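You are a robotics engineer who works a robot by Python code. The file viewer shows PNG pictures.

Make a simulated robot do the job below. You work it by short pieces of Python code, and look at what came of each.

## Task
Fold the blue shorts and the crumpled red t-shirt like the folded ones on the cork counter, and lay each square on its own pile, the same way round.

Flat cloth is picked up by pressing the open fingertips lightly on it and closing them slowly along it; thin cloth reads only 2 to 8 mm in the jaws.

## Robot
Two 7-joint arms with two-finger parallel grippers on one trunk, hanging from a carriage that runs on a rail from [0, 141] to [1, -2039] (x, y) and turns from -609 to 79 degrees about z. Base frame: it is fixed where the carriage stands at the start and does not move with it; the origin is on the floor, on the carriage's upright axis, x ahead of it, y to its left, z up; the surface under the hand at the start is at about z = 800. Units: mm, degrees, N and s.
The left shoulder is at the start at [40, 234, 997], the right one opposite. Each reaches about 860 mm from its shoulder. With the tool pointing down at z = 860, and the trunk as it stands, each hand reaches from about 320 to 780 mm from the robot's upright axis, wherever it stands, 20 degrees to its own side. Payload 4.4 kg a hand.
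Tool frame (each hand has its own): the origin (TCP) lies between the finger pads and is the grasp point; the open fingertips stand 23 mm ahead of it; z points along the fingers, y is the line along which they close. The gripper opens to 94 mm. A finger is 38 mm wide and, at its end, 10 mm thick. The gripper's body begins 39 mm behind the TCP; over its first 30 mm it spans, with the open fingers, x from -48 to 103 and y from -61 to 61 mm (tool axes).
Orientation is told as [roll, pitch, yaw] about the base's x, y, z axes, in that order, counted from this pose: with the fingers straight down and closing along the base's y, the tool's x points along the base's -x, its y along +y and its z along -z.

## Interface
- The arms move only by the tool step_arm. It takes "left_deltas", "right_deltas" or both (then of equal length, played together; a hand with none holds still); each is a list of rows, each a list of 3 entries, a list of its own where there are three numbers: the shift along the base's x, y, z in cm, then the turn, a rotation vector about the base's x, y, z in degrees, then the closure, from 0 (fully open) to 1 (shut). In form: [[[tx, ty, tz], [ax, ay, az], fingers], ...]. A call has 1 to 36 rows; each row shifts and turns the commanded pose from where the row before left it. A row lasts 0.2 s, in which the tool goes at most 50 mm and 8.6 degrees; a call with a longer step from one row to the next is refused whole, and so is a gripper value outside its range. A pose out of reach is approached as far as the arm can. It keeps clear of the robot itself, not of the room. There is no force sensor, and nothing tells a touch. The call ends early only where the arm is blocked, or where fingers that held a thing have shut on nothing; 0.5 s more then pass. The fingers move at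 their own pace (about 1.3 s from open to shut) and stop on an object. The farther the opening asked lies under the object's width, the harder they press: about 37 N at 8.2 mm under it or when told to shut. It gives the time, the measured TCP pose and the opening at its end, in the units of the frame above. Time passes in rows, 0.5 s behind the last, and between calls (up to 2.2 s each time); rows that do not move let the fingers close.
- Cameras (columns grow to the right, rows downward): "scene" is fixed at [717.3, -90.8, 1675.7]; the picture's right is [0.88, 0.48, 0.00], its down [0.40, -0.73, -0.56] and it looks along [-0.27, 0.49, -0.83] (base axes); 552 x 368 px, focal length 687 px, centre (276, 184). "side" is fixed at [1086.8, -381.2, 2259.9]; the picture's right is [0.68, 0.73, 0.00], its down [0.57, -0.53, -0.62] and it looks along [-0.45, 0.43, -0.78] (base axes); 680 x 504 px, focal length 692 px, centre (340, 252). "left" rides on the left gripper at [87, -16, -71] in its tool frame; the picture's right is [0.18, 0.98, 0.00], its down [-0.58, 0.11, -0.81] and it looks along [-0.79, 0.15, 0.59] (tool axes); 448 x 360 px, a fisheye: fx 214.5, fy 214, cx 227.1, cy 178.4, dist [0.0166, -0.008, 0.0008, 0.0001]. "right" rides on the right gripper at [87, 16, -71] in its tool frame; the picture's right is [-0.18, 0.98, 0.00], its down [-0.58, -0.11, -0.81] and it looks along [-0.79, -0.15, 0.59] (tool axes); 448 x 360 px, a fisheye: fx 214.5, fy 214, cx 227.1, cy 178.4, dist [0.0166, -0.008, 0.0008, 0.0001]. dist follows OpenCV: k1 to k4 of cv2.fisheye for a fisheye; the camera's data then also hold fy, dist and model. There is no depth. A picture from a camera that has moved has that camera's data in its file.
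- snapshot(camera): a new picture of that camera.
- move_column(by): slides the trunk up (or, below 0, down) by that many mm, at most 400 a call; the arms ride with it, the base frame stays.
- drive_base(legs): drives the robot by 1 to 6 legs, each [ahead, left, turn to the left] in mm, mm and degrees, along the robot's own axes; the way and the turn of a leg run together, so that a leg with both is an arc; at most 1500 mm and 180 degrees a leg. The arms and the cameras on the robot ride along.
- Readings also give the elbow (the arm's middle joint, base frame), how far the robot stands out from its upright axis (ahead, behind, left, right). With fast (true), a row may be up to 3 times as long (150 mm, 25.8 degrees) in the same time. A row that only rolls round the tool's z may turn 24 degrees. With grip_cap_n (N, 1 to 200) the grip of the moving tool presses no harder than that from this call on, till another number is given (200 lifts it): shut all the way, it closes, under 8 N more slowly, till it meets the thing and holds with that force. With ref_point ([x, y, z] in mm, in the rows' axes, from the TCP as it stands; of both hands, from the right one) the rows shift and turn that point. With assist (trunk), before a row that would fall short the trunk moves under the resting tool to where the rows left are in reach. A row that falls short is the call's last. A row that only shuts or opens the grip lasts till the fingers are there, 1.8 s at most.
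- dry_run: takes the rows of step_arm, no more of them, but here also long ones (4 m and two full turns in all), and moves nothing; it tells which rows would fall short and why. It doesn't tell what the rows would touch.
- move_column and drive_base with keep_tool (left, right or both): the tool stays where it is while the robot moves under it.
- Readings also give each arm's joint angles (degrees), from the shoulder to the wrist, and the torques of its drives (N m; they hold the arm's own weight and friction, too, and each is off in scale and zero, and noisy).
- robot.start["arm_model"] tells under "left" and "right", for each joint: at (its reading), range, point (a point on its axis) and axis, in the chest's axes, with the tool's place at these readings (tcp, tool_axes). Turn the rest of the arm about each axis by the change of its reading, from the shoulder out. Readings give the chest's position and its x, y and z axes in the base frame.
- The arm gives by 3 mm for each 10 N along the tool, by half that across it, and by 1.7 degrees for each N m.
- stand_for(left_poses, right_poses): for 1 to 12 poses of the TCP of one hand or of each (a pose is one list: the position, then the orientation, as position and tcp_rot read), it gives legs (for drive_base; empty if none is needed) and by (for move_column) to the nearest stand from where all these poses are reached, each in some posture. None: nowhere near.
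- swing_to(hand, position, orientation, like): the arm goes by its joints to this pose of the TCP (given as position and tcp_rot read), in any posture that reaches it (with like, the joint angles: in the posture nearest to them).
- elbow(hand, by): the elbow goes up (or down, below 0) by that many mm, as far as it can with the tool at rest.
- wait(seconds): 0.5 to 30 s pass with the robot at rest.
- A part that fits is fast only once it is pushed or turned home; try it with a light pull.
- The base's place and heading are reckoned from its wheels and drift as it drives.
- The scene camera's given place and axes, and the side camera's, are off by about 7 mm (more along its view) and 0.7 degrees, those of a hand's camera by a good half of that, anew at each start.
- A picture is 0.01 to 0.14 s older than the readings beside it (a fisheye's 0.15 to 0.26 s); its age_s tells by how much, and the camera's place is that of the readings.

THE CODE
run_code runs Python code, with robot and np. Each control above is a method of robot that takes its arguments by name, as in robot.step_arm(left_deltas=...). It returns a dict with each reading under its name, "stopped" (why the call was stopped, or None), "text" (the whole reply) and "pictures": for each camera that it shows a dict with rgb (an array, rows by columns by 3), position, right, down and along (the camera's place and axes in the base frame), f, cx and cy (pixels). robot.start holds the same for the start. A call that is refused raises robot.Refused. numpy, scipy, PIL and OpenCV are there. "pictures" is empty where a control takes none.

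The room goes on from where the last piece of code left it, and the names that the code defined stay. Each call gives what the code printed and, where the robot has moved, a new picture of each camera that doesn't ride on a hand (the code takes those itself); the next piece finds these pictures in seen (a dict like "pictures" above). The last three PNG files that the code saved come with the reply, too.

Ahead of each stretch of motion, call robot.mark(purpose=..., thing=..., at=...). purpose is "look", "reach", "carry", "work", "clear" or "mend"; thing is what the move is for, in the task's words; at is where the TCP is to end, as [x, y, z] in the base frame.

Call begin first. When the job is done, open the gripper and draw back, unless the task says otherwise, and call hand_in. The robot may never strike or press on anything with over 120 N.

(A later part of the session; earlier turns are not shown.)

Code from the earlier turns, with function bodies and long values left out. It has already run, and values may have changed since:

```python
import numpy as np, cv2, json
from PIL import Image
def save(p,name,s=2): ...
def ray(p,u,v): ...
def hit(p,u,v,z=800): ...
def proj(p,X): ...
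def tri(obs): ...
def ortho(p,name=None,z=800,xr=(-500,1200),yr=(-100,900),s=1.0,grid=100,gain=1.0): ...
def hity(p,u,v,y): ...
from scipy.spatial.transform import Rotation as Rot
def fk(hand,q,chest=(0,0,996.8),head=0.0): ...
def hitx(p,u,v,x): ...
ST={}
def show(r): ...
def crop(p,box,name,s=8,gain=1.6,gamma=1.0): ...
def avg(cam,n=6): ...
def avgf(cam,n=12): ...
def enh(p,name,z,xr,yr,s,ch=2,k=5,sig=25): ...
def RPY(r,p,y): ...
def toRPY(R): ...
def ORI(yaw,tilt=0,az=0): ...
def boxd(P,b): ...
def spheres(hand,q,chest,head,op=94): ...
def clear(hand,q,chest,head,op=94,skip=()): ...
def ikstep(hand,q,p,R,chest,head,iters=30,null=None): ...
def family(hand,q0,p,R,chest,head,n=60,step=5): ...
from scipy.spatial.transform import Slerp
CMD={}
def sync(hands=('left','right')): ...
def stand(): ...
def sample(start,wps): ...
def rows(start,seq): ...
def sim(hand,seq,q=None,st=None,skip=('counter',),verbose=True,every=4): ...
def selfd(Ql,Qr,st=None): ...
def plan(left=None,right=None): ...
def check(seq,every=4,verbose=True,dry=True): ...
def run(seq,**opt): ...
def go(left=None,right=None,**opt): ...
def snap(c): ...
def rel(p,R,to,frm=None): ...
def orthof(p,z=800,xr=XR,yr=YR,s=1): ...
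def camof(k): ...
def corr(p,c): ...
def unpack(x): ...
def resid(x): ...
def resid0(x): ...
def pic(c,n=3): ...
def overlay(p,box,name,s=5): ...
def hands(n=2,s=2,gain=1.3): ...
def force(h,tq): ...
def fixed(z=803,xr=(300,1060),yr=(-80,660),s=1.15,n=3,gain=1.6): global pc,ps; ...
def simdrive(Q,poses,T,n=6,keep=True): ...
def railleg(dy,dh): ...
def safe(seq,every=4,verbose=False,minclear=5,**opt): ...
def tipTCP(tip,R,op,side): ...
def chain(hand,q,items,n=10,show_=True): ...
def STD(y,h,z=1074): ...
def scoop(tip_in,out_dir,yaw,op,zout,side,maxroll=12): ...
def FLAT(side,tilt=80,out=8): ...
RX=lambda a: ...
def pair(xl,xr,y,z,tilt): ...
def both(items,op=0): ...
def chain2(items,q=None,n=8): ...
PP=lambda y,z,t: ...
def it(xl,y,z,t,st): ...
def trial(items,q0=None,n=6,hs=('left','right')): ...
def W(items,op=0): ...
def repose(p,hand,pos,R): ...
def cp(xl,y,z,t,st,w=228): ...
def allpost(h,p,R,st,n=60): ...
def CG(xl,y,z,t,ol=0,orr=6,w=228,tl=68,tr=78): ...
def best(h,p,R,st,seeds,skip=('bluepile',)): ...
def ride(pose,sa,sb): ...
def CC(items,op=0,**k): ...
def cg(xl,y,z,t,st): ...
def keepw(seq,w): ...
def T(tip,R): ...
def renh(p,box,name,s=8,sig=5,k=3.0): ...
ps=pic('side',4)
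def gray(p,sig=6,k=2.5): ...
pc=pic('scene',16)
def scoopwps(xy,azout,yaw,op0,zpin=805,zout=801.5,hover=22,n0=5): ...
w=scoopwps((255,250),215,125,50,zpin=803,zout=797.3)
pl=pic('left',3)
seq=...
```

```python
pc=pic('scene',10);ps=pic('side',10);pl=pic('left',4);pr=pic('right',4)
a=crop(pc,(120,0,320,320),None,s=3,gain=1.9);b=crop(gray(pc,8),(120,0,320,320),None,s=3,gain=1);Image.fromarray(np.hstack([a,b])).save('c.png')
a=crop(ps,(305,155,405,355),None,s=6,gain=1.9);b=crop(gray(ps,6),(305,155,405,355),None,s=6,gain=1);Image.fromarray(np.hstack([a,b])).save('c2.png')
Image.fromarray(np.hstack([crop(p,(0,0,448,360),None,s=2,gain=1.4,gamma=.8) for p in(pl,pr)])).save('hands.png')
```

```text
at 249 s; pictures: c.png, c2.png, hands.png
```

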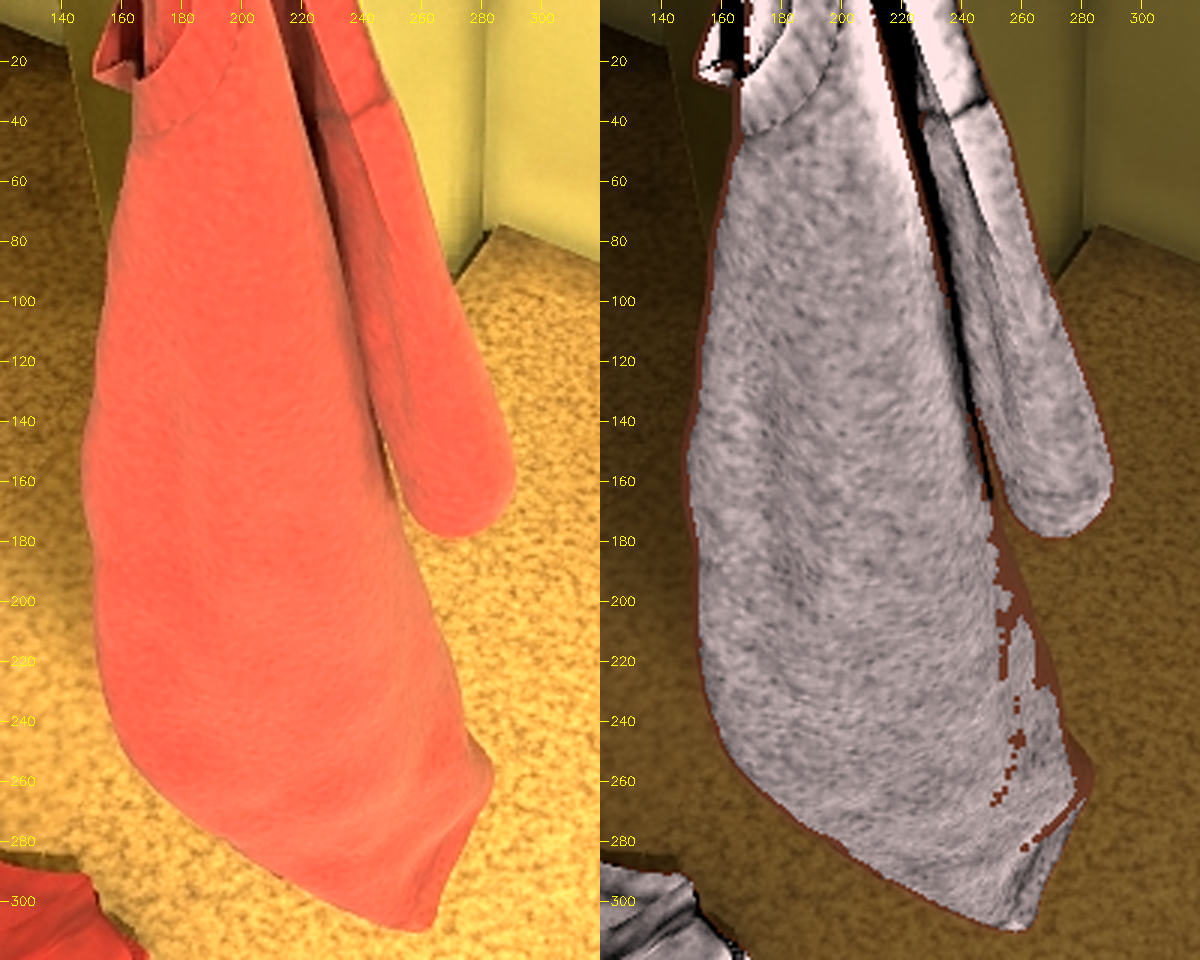

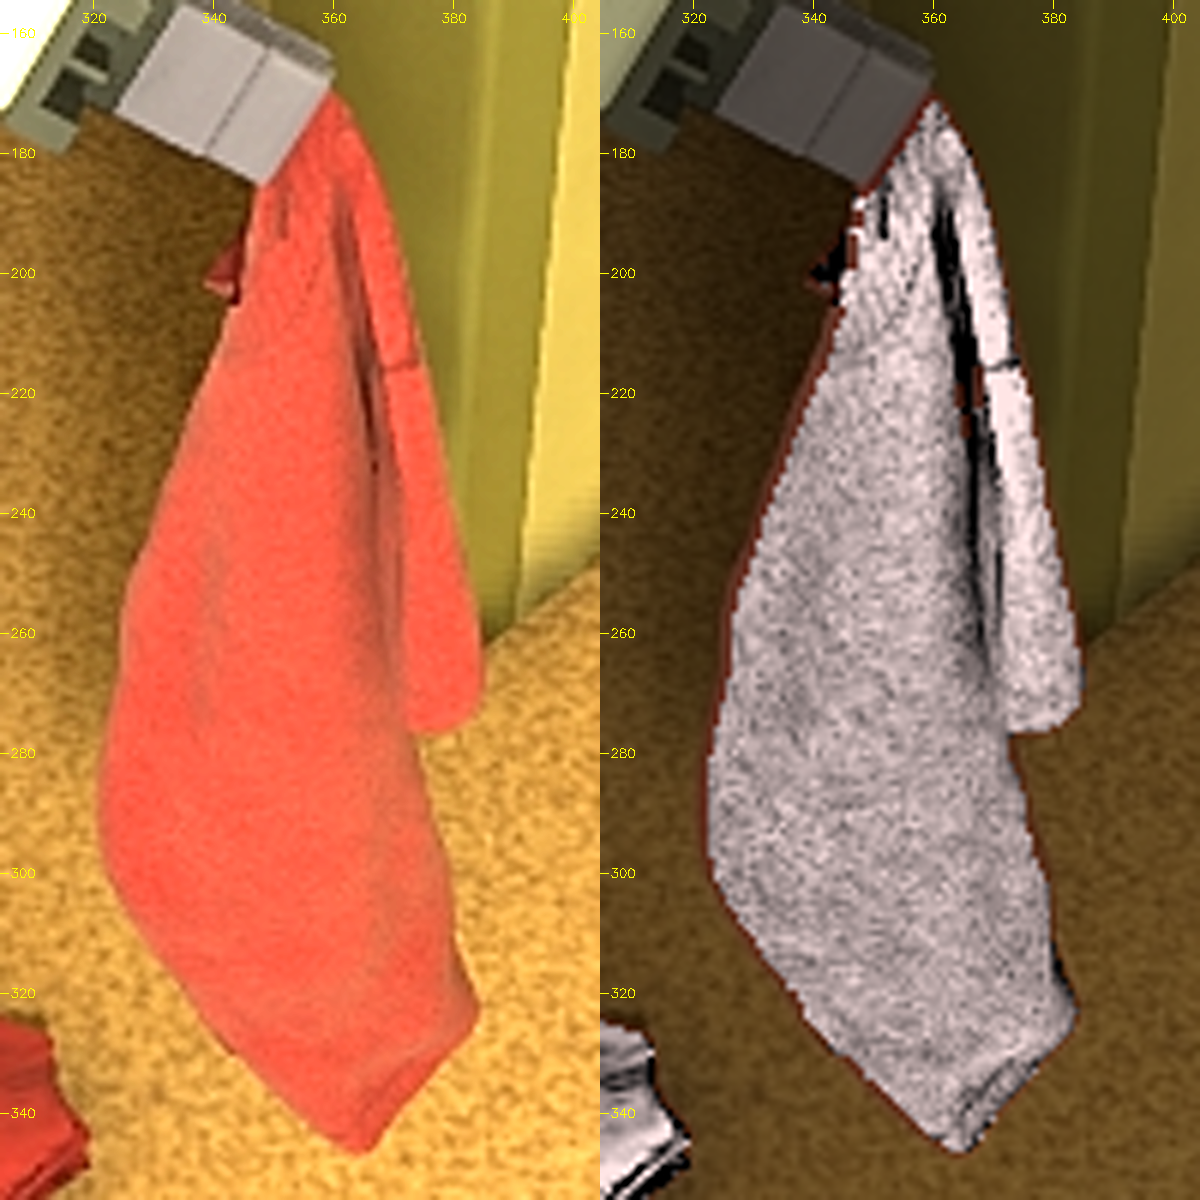

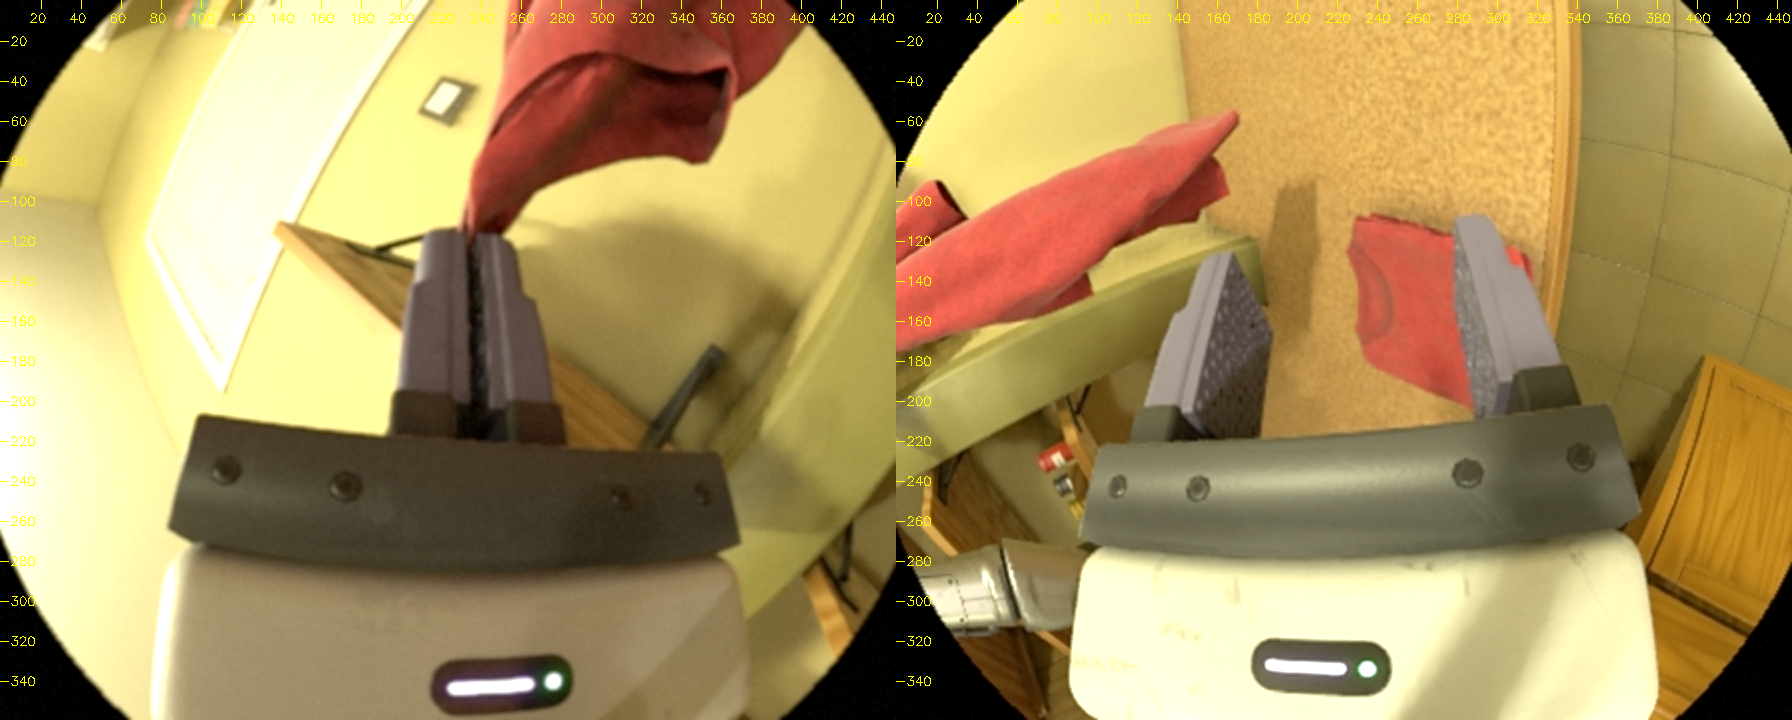

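```python
pl=pic('left',10);pr=pic('right',10)
print('tip',tri([(pc,261,309),(ps,364,346),(pr,169,57)]))
print('tip2',tri([(pc,283,260),(ps,384,323),(pr,165,96)]))
print('lobe',tri([(pc,275,178),(ps,379,276),(pr,20,91)]))
print('left bulge',tri([(pc,160,250),(ps,323,300),(pr,96,145)]))
print('loop1',tri([(pc,165,27),(ps,344,205),(pl,363,33)]),'loop2',tri([(pc,150,24),(ps,339,202),(pl,353,79)]))
a=crop(pl,(210,0,420,130),None,s=4,gain=1.7);b=crop(gray(pl,9),(210,0,420,130),None,s=4,gain=1);Image.fromarray(np.hstack([a,b])).save('c.png')
a=crop(pr,(0,40,190,190),None,s=4,gain=1.2);b=crop(gray(pr,6),(0,40,190,190),None,s=4,gain=1);Image.fromarray(np.hstack([a,b])).save('c2.png')
```

```text
tip (array([552.5, 188.4, 942.3]), [1.9, 0.6, 1.8])
tip2 (array([509. , 277.8, 908.8]), [29.4, 16.1, 45.2])
lobe (array([ 565.1,  200.8, 1201.4]), [2.7, 2.7, 0.4])
left bulge (array([ 470.9,  131.1, 1104.2]), [6.0, 12.4, 18.3])
loop1 (array([ 456.6,  214.7, 1308.5]), [0.8, 3.0, 2.4]) loop2 (array([ 454.7,  200.7, 1333.6]), [8.2, 8.3, 16.4])
at 249 s; pictures: c.png, c2.png
```

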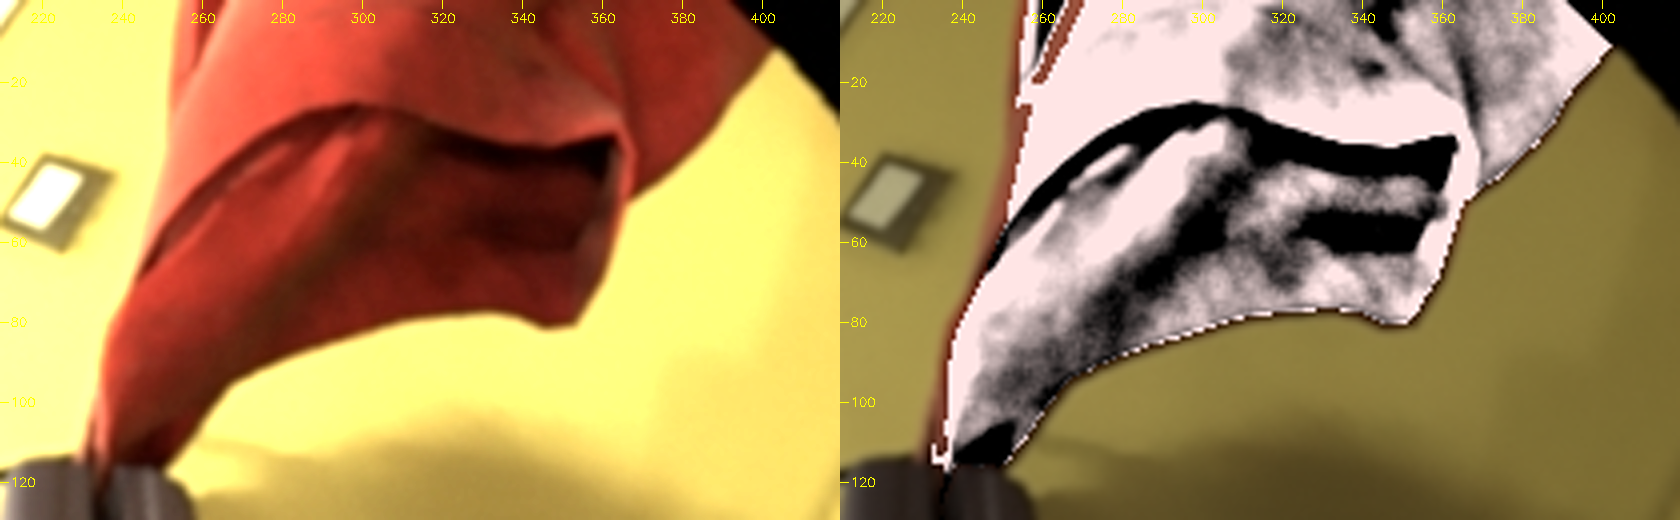

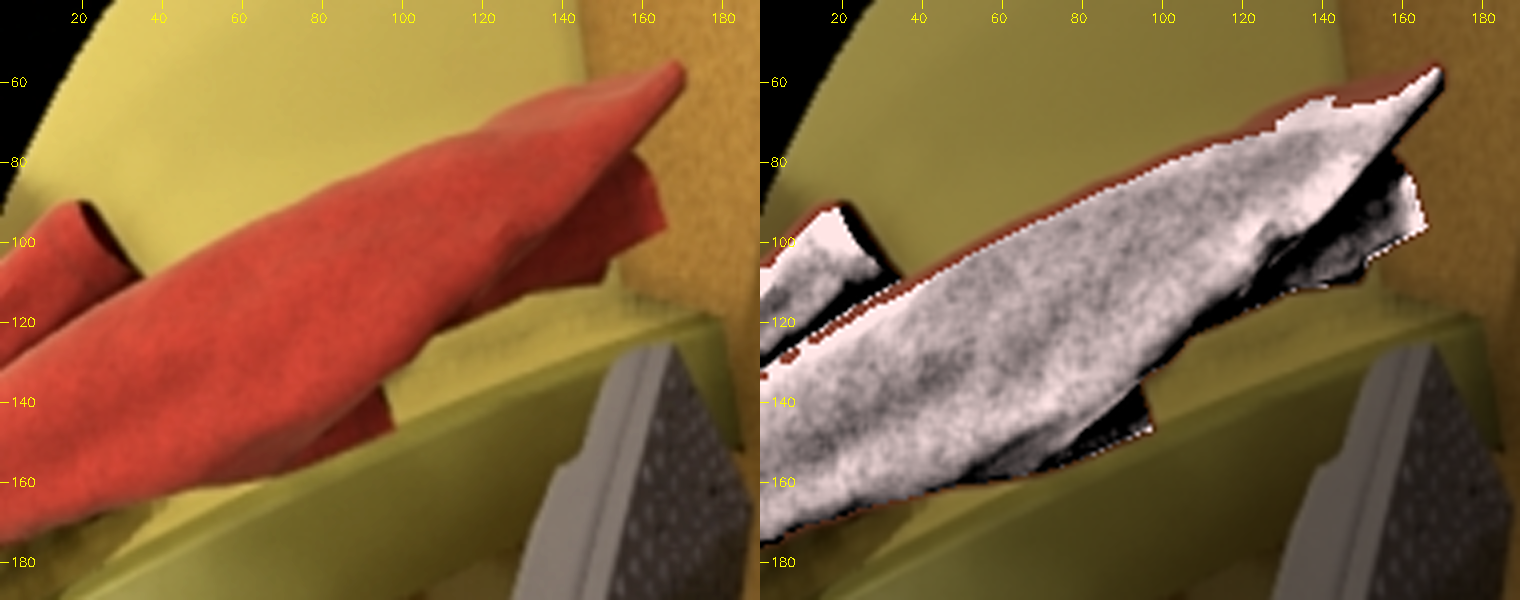

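```python
ps=pic('side',30);pc=pic('scene',20)
a=crop(ps,(330,165,385,230),None,s=14,gain=1.6);b=crop(gray(ps,4,3.5),(330,165,385,230),None,s=14,gain=1);Image.fromarray(np.hstack([a,b])).save('c2.png')
def epi(img,box,s,pA,uv,pB,rng=(60,400),col=(0,255,255)):
    o=np.array(pA['position']);d=ray(pA,*uv);d=d/np.linalg.norm(d)
    pts=proj(pB,o+np.linspace(*rng,60)[:,None]*d);pts=((pts-np.array(box[:2])+.5)*s).astype(np.int32);cv2.polylines(img,[pts],False,col,1)
box=(140,0,270,90);a=crop(pc,box,None,s=10,gain=1.6)
for uv,c in(((300,27),(0,255,255)),((335,35),(0,255,0)),((363,33),(255,255,255)),((353,79),(0,0,255)),((335,77),(255,0,255))): epi(a,box,10,pl,uv,pc,(40,250),c)
Image.fromarray(a).save('c.png')
```

```text
at 249 s; pictures: c2.png, c.png
```

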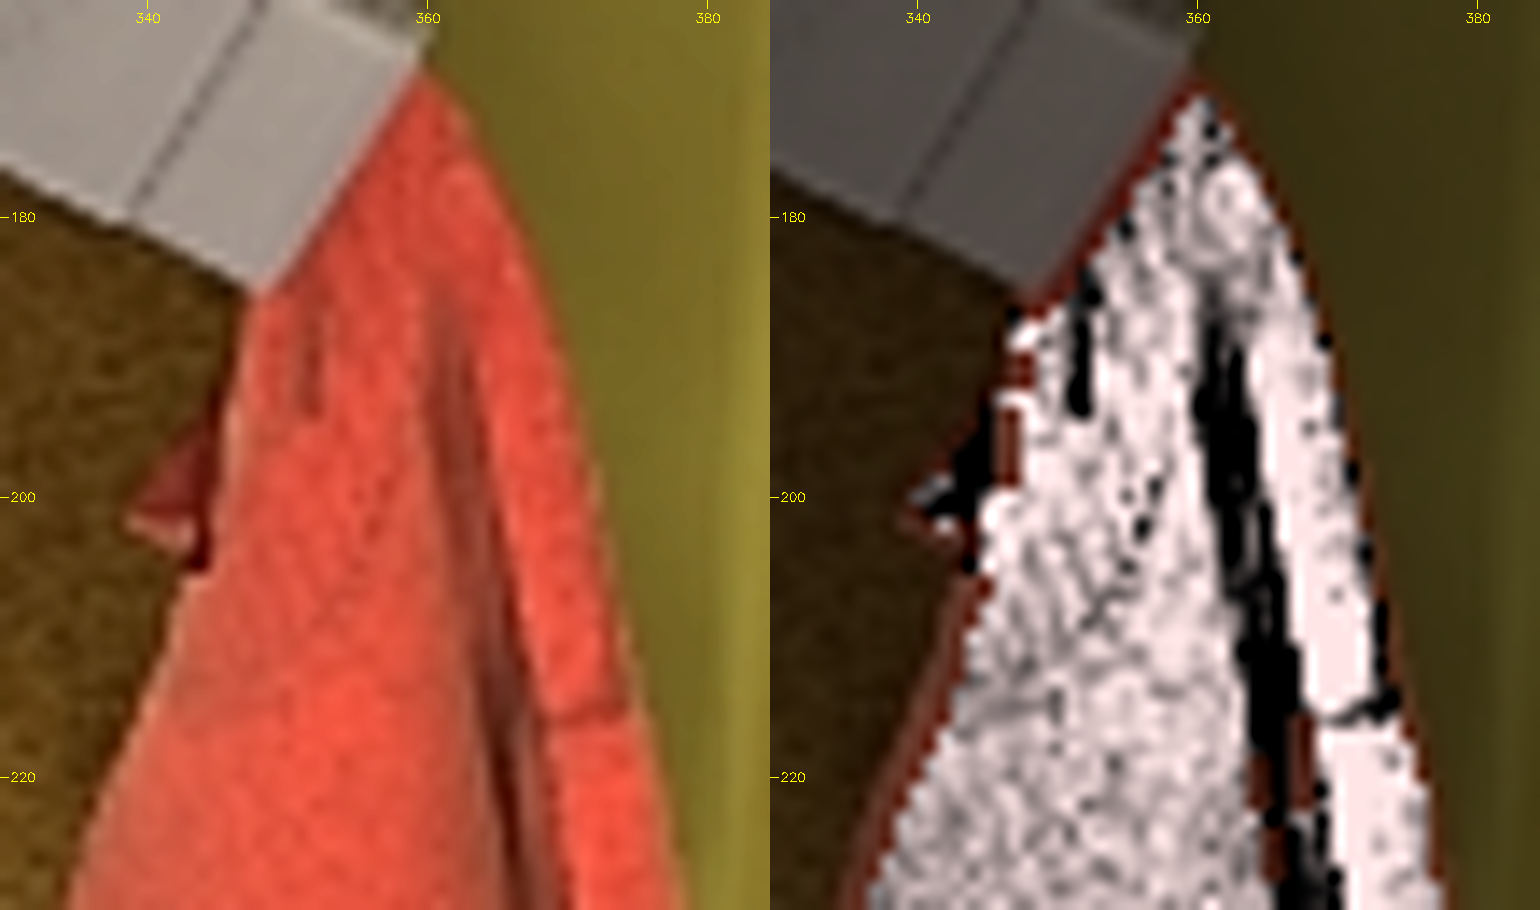

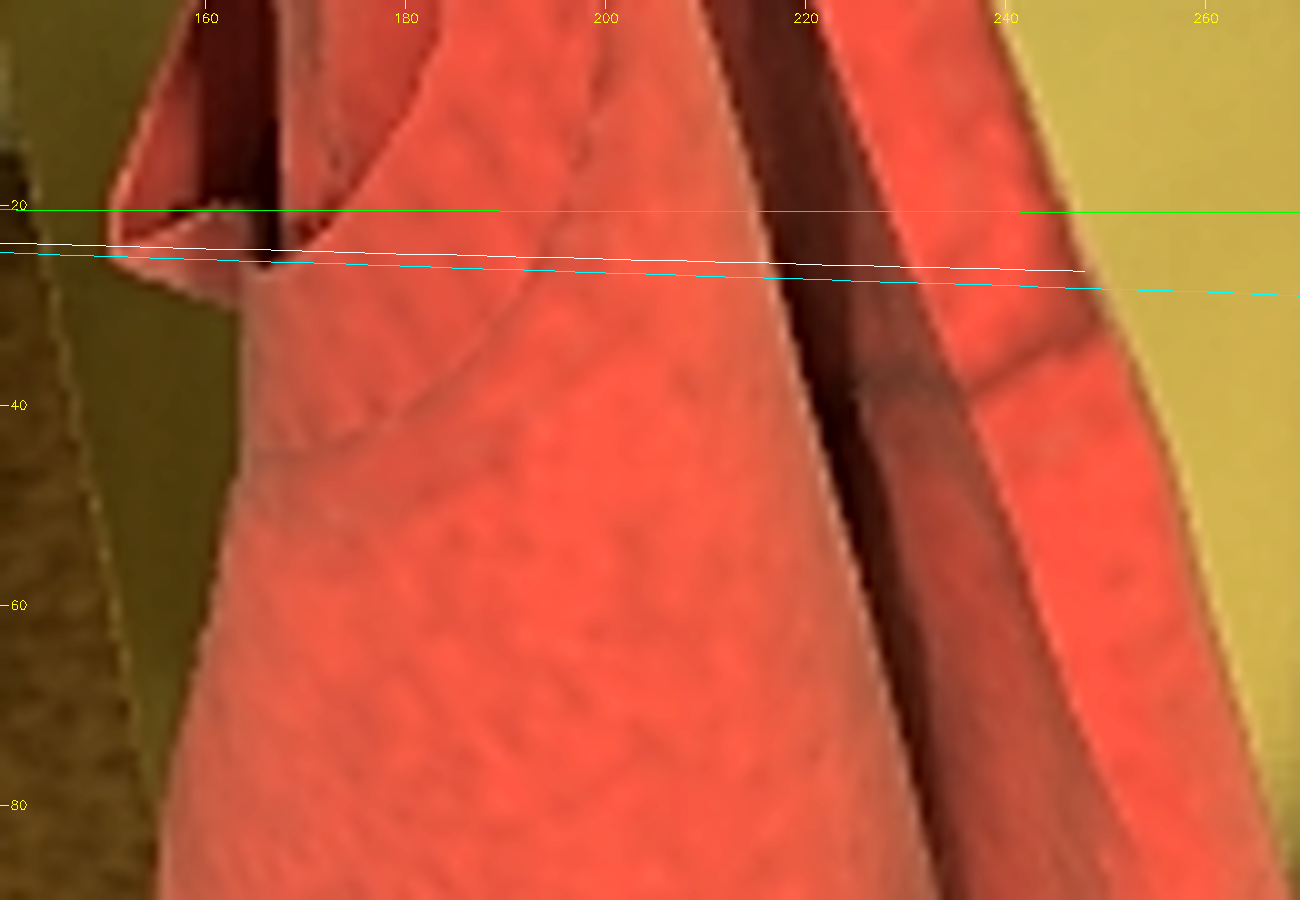

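```python
print(tri([(pc,236,39),(ps,369,216)]))
Rr=ORI(125,75,-55);G0=np.array([520,200,1325.])
robot.mark(purpose='reach',thing='red t-shirt',at=list(G0))
seq=plan(right=[(7,[555,0,1220],Slerp([0,1],Rot.from_matrix([CMD['right'][1],Rr]))(.55).as_matrix(),55),(6,G0-Rr[:,2]*85,Rr,55)])
r=safe(seq,verbose=True)
if r:
    pr=pic('right',5);pc=pic('scene',3);ps=pic('side',3);crop(pr,(60,0,400,230),'c.png',s=4,gain=1.2)
```

```text
(array([ 520.8,  214.9, 1326.8]), [0.1, 0.1])
  right 3 [ 528.  -51. 1148.] [ 110.   52. -129.  116.   67.  -22.  -41.] el [ 555. -458. 1405.] err 0 0 [(325, 'redpile', 'body'), (328, 'scenecam', 'fore')]
  right 7 [ 558.   21. 1243.] [ 104.   47. -111.   94.  138.  -35.  -83.] el [ 559. -417. 1398.] err 0 0 [(250, 'scenecam', 'wrist'), (347, 'shelfR', 'body')]
  right 11 [ 566.  121. 1337.] [ 98.  32. -97.  68. 161. -50. -78.] el [ 549. -316. 1385.] err 0 0 [(188, 'scenecam', 'wrist'), (221, 'shelfR', 'fing')]
  right 12 [ 567.  133. 1347.] [ 95.  30. -91.  64. 161. -52. -73.] el [ 547. -303. 1368.] err 0 0 [(191, 'scenecam', 'wrist'), (209, 'shelfR', 'fing')]
right worst ((188, 'scenecam', 'wrist'), 11)
arm-arm (90, 12, 'fing', 'fing')
every row is in reach
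t 251.9 stopped None
left [ 470.1  199.6 1419.4] [-39.2 -53.2  80.6] open 2.4 q [ 66. -10. -20.  91.  -2. -96.  42.] elbow [181.0, 115.0, 1216.0]
right [ 567.   131.9 1346.4] [ -0.8 -75.  125.9] open 53.7 q [ 86.  29. -73.  64. 142. -56. -64.] elbow [546.0, -297.0, 1325.0]
base [-3.4, -265.1, 42.2] chest [0.6, -262.8, 1338.4]
right off cmd [-0.1 -0.8 -0.6] torq [22.73, 0.62, 7.49, 0.88, 0.82, 0.5, -0.04]
at 252 s; pictures: scene, side, c.png
```

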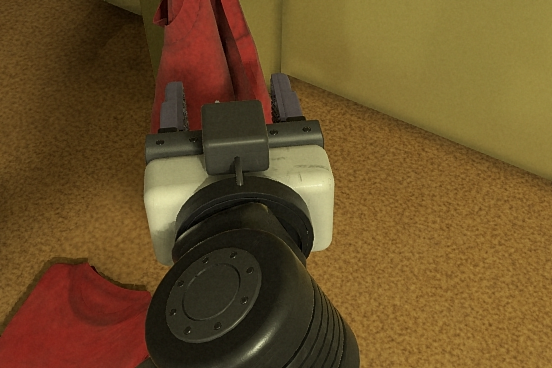

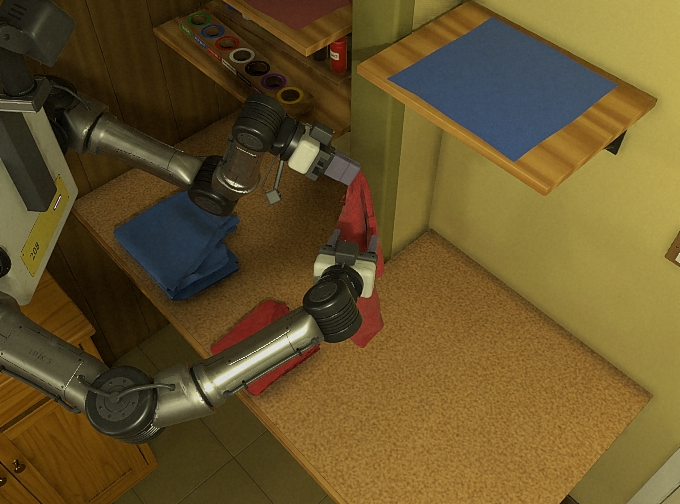

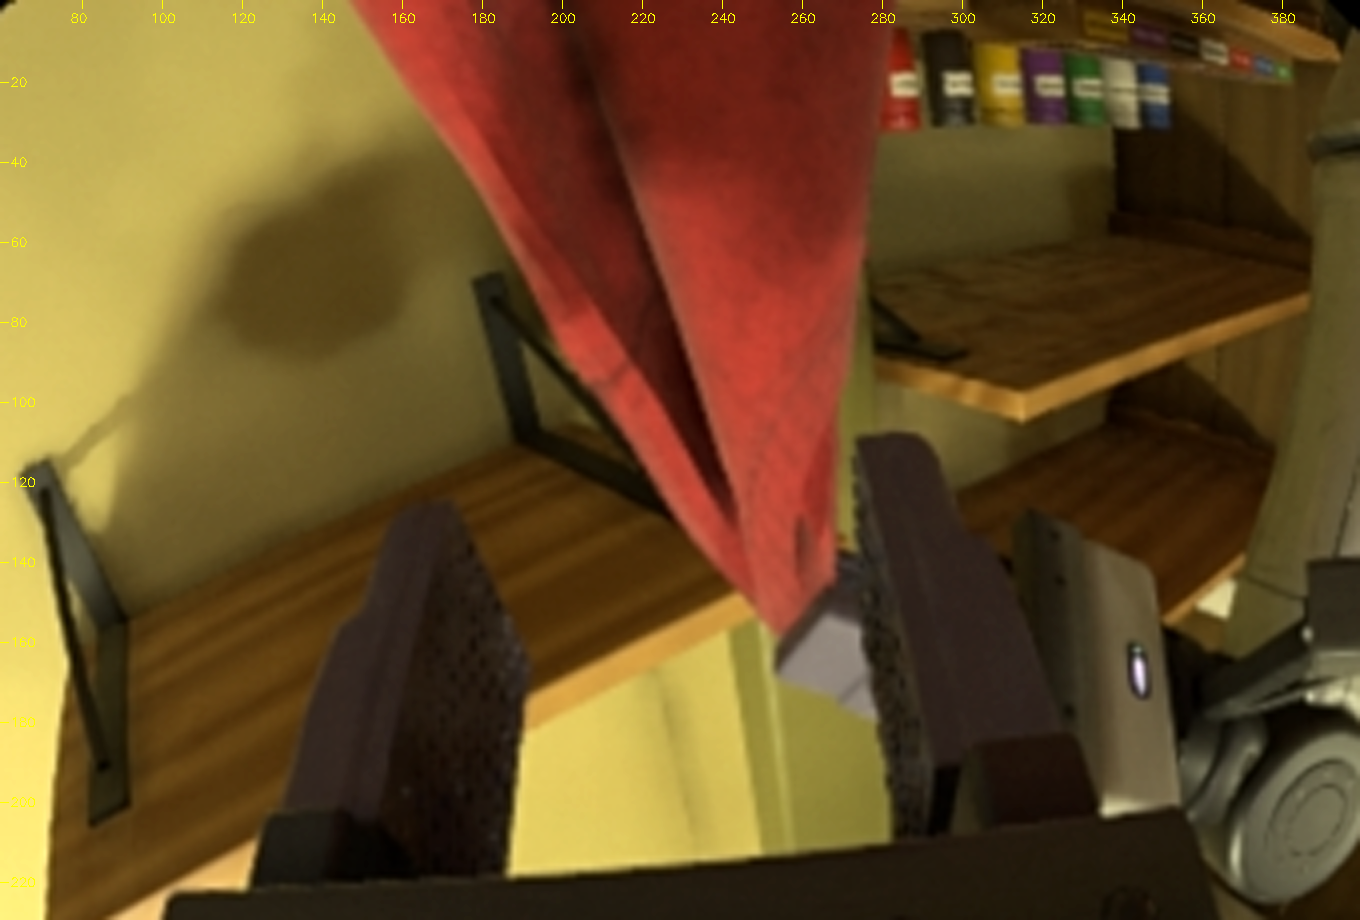

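```python
print('ridge',tri([(pc,236,39),(ps,369,216),(pr,215.5,91.5)]))
print('outer',tri([(pc,249,32),(pr,207,96)]))
print('inner',tri([(pc,225,37),(pr,225,76)]))
def curvetri(pA,uvs,pB,poly,rng=(40,400)):
    "for each pixel of pA the depth at which its ray meets the polyline seen in pB"
    poly=np.array(poly,float);D=np.vstack([np.linspace(a,b,40) for a,b in zip(poly[:-1],poly[1:])]);out=[]
    for uv in uvs:
        d=ray(pA,*uv);d=d/np.linalg.norm(d);X=np.array(pA['position'])+np.linspace(*rng,720)[:,None]*d
        e=np.linalg.norm(proj(pB,X)[:,None]-D[None],axis=-1).min(1);i=e.argmin();out.append(X[i]);print(uv,X[i].round(1),round(e[i],1))
    return np.array(out)
curvetri(pr,[(228,109),(215.5,91.5),(203,72),(190,52)],pc,[(221,0),(236,39),(245,70),(255,105)]);
print('main edge');curvetri(pr,[(240,100),(230,75),(218,45)],pc,[(209,0),(222,45),(233,90),(242,135)]);
```

```text
ridge (array([ 523.1,  212.7, 1329.9]), [0.7, 0.4, 0.9])
outer (array([ 529.4,  219.8, 1333.3]), [0.3, 0.3])
inner (array([ 508.8,  218.6, 1319.9]), [0.3, 0.3])
(228, 109) [ 514.7  213.3 1350. ] 0.3
(215.5, 91.5) [ 526.2  208.4 1328.5] 0.1
(203, 72) [ 536.2  202.6 1308.1] 0.1
(190, 52) [ 545.1  197.5 1289.7] 0.1
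main edge
(240, 100) [ 495.8  220.  1348.1] 1.0
(230, 75) [ 502.   220.5 1320.8] 0.3
(218, 45) [ 510.3  217.3 1290.3] 0.2
at 252 s; pictures: none, as the robot has not moved
```

```python
Rr=ORI(130,65,-50);lat=np.array([np.cos(np.radians(40)),np.sin(np.radians(40)),0])
G0=np.array([529,208.5,1321.])-Rr[:,2]*1
r=safe(plan(right=[(4,G0+lat*8-Rr[:,2]*40,Rr,38),(4,G0+lat*8,Rr,38),(2,G0+lat*5,Rr,16),(1,G0+lat*4,Rr,0),(2,None,None,0)]))
if r:
    pr=pic('right',3);crop(pr,(60,0,400,230),'c.png',s=3,gain=1.2)
```

```text
right worst ((156, 'shelfR', 'body'), 7)
arm-arm (55, 10, 'fing', 'bodyb')
every row is in reach
t 255.8 stopped None
left [ 470.1  199.6 1419.4] [-39.2 -53.2  80.6] open 2.4 q [ 66. -10. -20.  91.  -2. -96.  42.] elbow [181.0, 115.0, 1217.0]
right [ 532.2  209.5 1320.6] [  0.  -65.3 130. ] open 2.6 q [ 90.  13. -78.  44. 138. -65. -67.] elbow [501.0, -202.0, 1345.0]
base [-3.4, -265.1, 42.2] chest [0.6, -262.8, 1340.0]
right off cmd [-0.4 -0.9 -0.8] torq [24.74, -0.75, 5.93, 0.31, 0.87, 0.36, 0.04]
at 258 s; pictures: scene, side, c.png
```

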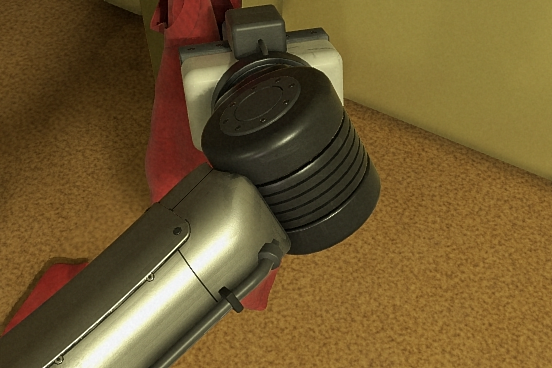

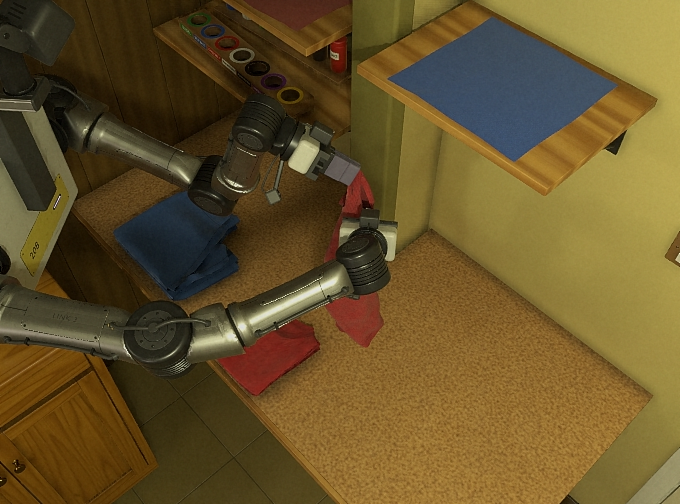

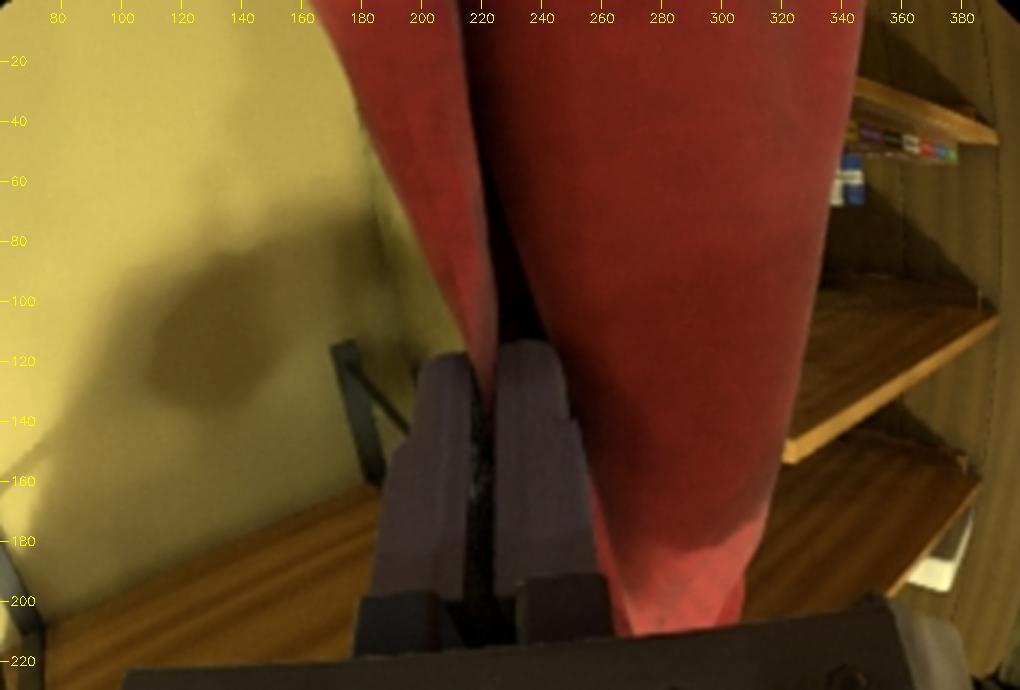

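```python
Rh=ORI(180,58,-92);Rl=CMD['left'][1]
robot.mark(purpose='work',thing='red t-shirt',at=[560,200,1400])
seq=plan(right=[(11,[560,198,1400],Rh,0),(3,None,None,0),(8,None,None,0)],left=[(5,[462,200,1415],Rl,0),(6,[456,198,1405],Rl,0),(3,[454,197,1405],Rl,35),(4,[405,160,1400],Rl,45),(4,[385,110,1290],ORI(50,66,-135),50)])
r=safe(seq,verbose=True)
```

```text
left 3 [ 463.  200. 1416.] [ 65.  -9. -20.  93.  -2. -97.  42.] el [ 178.  117. 1212.] err 0 0 [(118, 'shelfR', 'body'), (131, 'shelfU', 'body')]
  left 7 [ 459.  199. 1409.] [ 64.  -9. -20.  94.  -2. -97.  42.] el [ 174.  117. 1204.] err 0 0 [(121, 'shelfR', 'body'), (129, 'shelfU', 'body')]
  left 11 [ 455.  198. 1405.] [ 63.  -9. -20.  96.  -2. -98.  42.] el [ 172.  116. 1200.] err 0 0 [(124, 'shelfR', 'body'), (128, 'shelfU', 'body')]
  left 15 [ 432.  184. 1404.] [  61.   -9.  -21.  102.   -2. -102.   42.] el [ 168.  115. 1188.] err 0 0 [(125, 'shelfU', 'body'), (138, 'shelfR', 'body')]
  left 19 [ 392.  131. 1347.] [  52.   -5.  -31.  116.   -9. -108.   41.] el [ 137.  108. 1134.] err 0 0 [(153, 'shelfL', 'elbow'), (172, 'shelfU', 'body')]
  left 21 [ 385.  110. 1290.] [  46.   -1.  -41.  119.  -16. -105.   41.] el [ 106.  108. 1099.] err 0 0 [(161, 'shelfL', 'elbow'), (172, 'bluepile', 'elbow')]
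left worst ((117, 'shelfR', 'body'), 0)
  right 3 [ 543.  206. 1351.] [ 96.  16. -82.  52. 126. -59. -78.] el [ 509. -220. 1381.] err 0 0 [(134, 'shelfR', 'body'), (196, 'scenecam', 'fore')]
  right 7 [ 556.  200. 1388.] [102.  20. -87.  61. 113. -50. -87.] el [ 516. -242. 1415.] err 0 0 [(135, 'shelfR', 'body'), (165, 'scenecam', 'fore')]
  right 11 [ 560.  198. 1400.] [105.  22. -92.  68. 100. -41. -90.] el [ 520. -260. 1431.] err 0 0 [(136, 'shelfR', 'fing'), (166, 'scenecam', 'wrist')]
  right 15 [ 560.  198. 1400.] [105.  22. -92.  68. 100. -41. -90.] el [ 520. -260. 1431.] err 0 0 [(136, 'shelfR', 'fing'), (166, 'scenecam', 'wrist')]
  right 19 [ 560.  198. 1400.] [105.  22. -92.  68. 100. -41. -90.] el [ 520. -260. 1431.] err 0 0 [(136, 'shelfR', 'fing'), (166, 'scenecam', 'wrist')]
  right 21 [ 560.  198. 1400.] [105.  22. -92.  68. 100. -41. -90.] el [ 520. -260. 1431.] err 0 0 [(136, 'shelfR', 'fing'), (166, 'scenecam', 'wrist')]
right worst ((132, 'shelfR', 'body'), 4)
arm-arm (27, 10, 'fing', 'bodyb')
every row is in reach
t 263.2 stopped None
left [ 385.   109.7 1289.7] [-10.8 -65.8  56.8] open 50.2 q [  46.   -1.  -41.  119.  -16. -105.   41.] elbow [105.0, 109.0, 1099.0]
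right [ 559.5  197.5 1399.2] [-58.1   1.8 179.1] open 2.6 q [104.  22. -91.  69.  99. -41. -90.] elbow [521.0, -260.0, 1428.1]
base [-3.4, -265.1, 42.2] chest [0.6, -262.8, 1339.9]
left off cmd [ 0.  -0.3 -0.3] torq [16.4, -4.24, 3.9, 3.94, -0.52, 0.7, 0.04]
right off cmd [-0.5 -0.5 -0.8] torq [23.5, 0.18, 8.1, -2.16, 0.02, 1.06, 0.01]
at 263 s; pictures: scene, side
```

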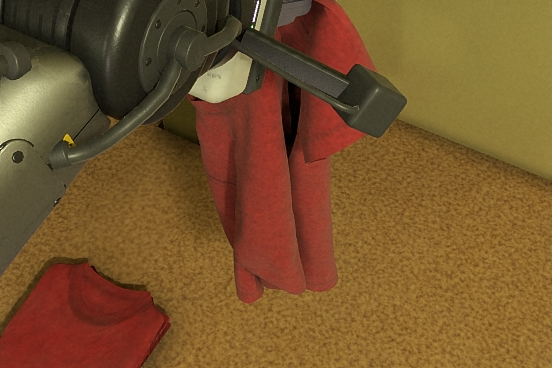

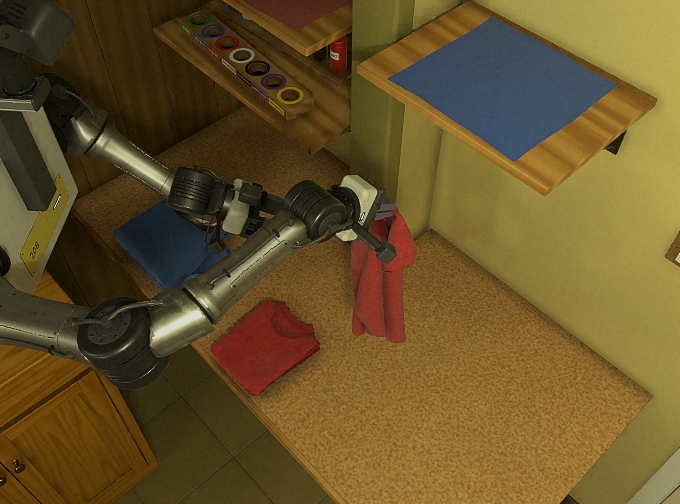

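```python
pc=pic('scene',8);pl=pic('left',8);ps=pic('side',6)
a=crop(pl,(60,0,400,230),None,s=3,gain=1.5);Image.fromarray(a).save('c.png');pl_a=pl
a=crop(pc,(170,60,370,320),None,s=4,gain=1.7);b=crop(gray(pc,8),(170,60,370,320),None,s=4,gain=1);Image.fromarray(np.hstack([a,b])).save('c2.png')
```

```text
at 266 s; pictures: c.png, c2.png
```

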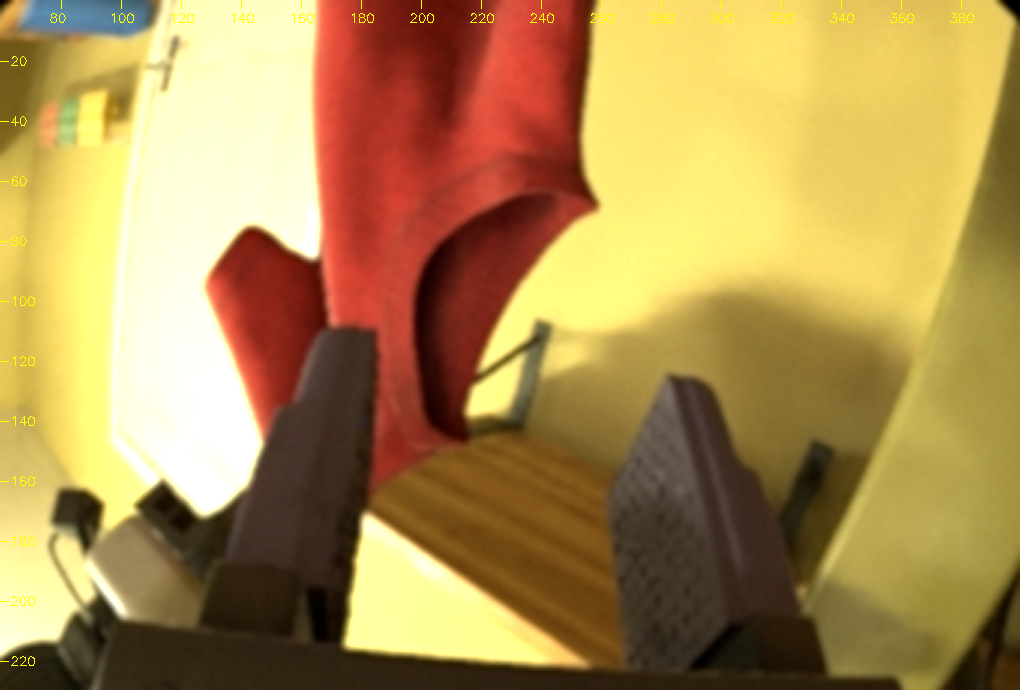

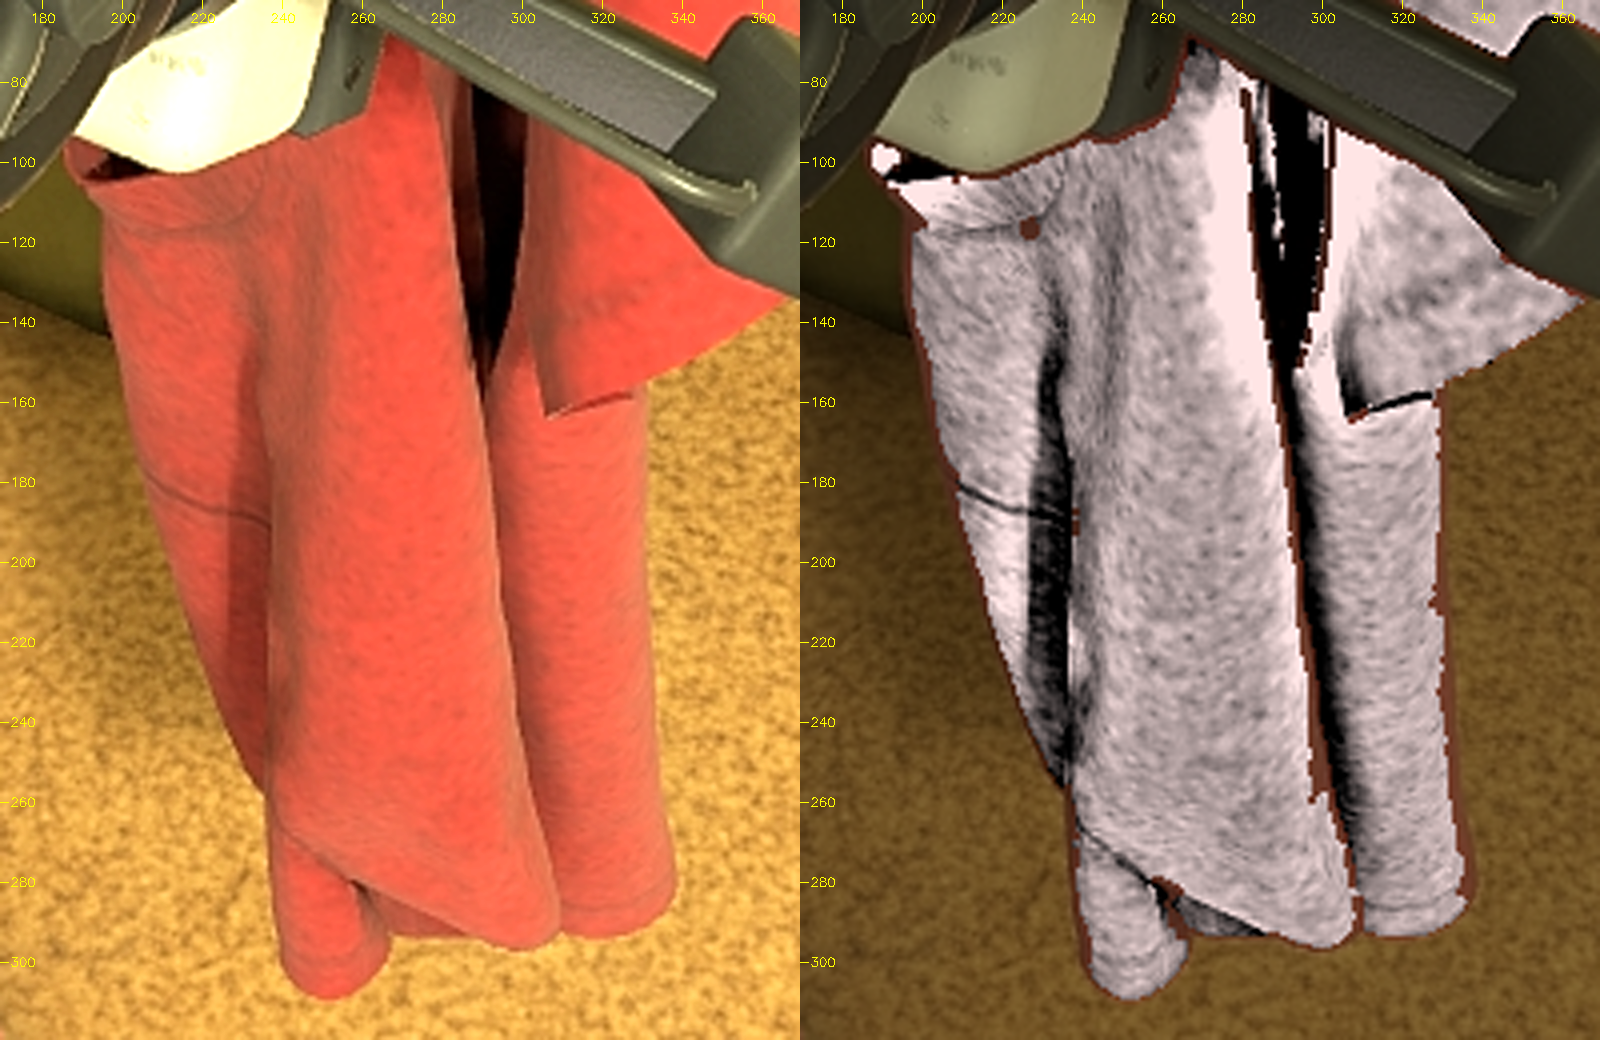

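```python
print('B',tri([(pc,185.5,97),(pl,258.5,68.5)]))
P_=curvetri(pl,[(253,50),(254,30),(256,8)],pc,[(195,112),(196,135),(201,160),(205,178),(213,205),(225,238)],(80,400))
for z in(1100,1120,1140): print(z,hit(pc,205,178,z).round())
```

```text
B (array([ 458.9,  223.7, 1228.5]), [5.2, 5.2])
(253, 50) [ 467.4  224.2 1213.5] 6.3
(254, 30) [ 470.4  220.1 1191.6] 0.2
(256, 8) [ 473.   216.3 1166.5] 0.4
1100 [ 469.  226. 1100.]
1120 [ 477.  215. 1120.]
1140 [ 486.  204. 1140.]
at 266 s; pictures: none, as the robot has not moved
```

```python
Rl=ORI(32,80,-148);G1=np.array([478,214,1125.])
robot.mark(purpose='reach',thing='red t-shirt',at=list(G1))
r=safe(plan(left=[(7,G1-Rl[:,2]*75,Rl,50)]),verbose=True)
if r:
    pl=pic('left',8);pc=pic('scene',4);crop(pl,(100,0,380,230),'c.png',s=4,gain=1.6)
```

```text
left 3 [ 404.  150. 1195.] [ 36.  10. -44. 114. -16. -77.  45.] el [  22.  130. 1054.] err 0 0 [(125, 'bluepile', 'elbow'), (160, 'shelfL', 'elbow')]
  left 6 [ 415.  175. 1138.] [ 33.  15. -45. 107. -19. -57.  49.] el [ -18.  140. 1042.] err 0 0 [(113, 'bluepile', 'elbow'), (157, 'shelfL', 'elbow')]
left worst ((113, 'bluepile', 'elbow'), 6)
arm-arm (146, 0, 'fing', 'body')
every row is in reach
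t 267.4 stopped None
left [ 415.6  174.3 1137.1] [  0.4 -80.   31.5] open 50.2 q [ 33.  15. -46. 107. -19. -57.  49.] elbow [-19.0, 140.0, 1042.0]
right [ 559.5  197.4 1399.2] [-58.1   1.8 179.1] open 2.6 q [104.  22. -91.  69.  99. -41. -90.] elbow [521.0, -260.0, 1428.1]
base [-3.4, -265.1, 42.2] chest [0.6, -262.9, 1339.7]
left off cmd [ 0.2 -0.6 -0.9] torq [15.55, -0.25, 4.67, 6.86, -0.61, 0.63, 0.02]
at 267 s; pictures: scene, side, c.png
```

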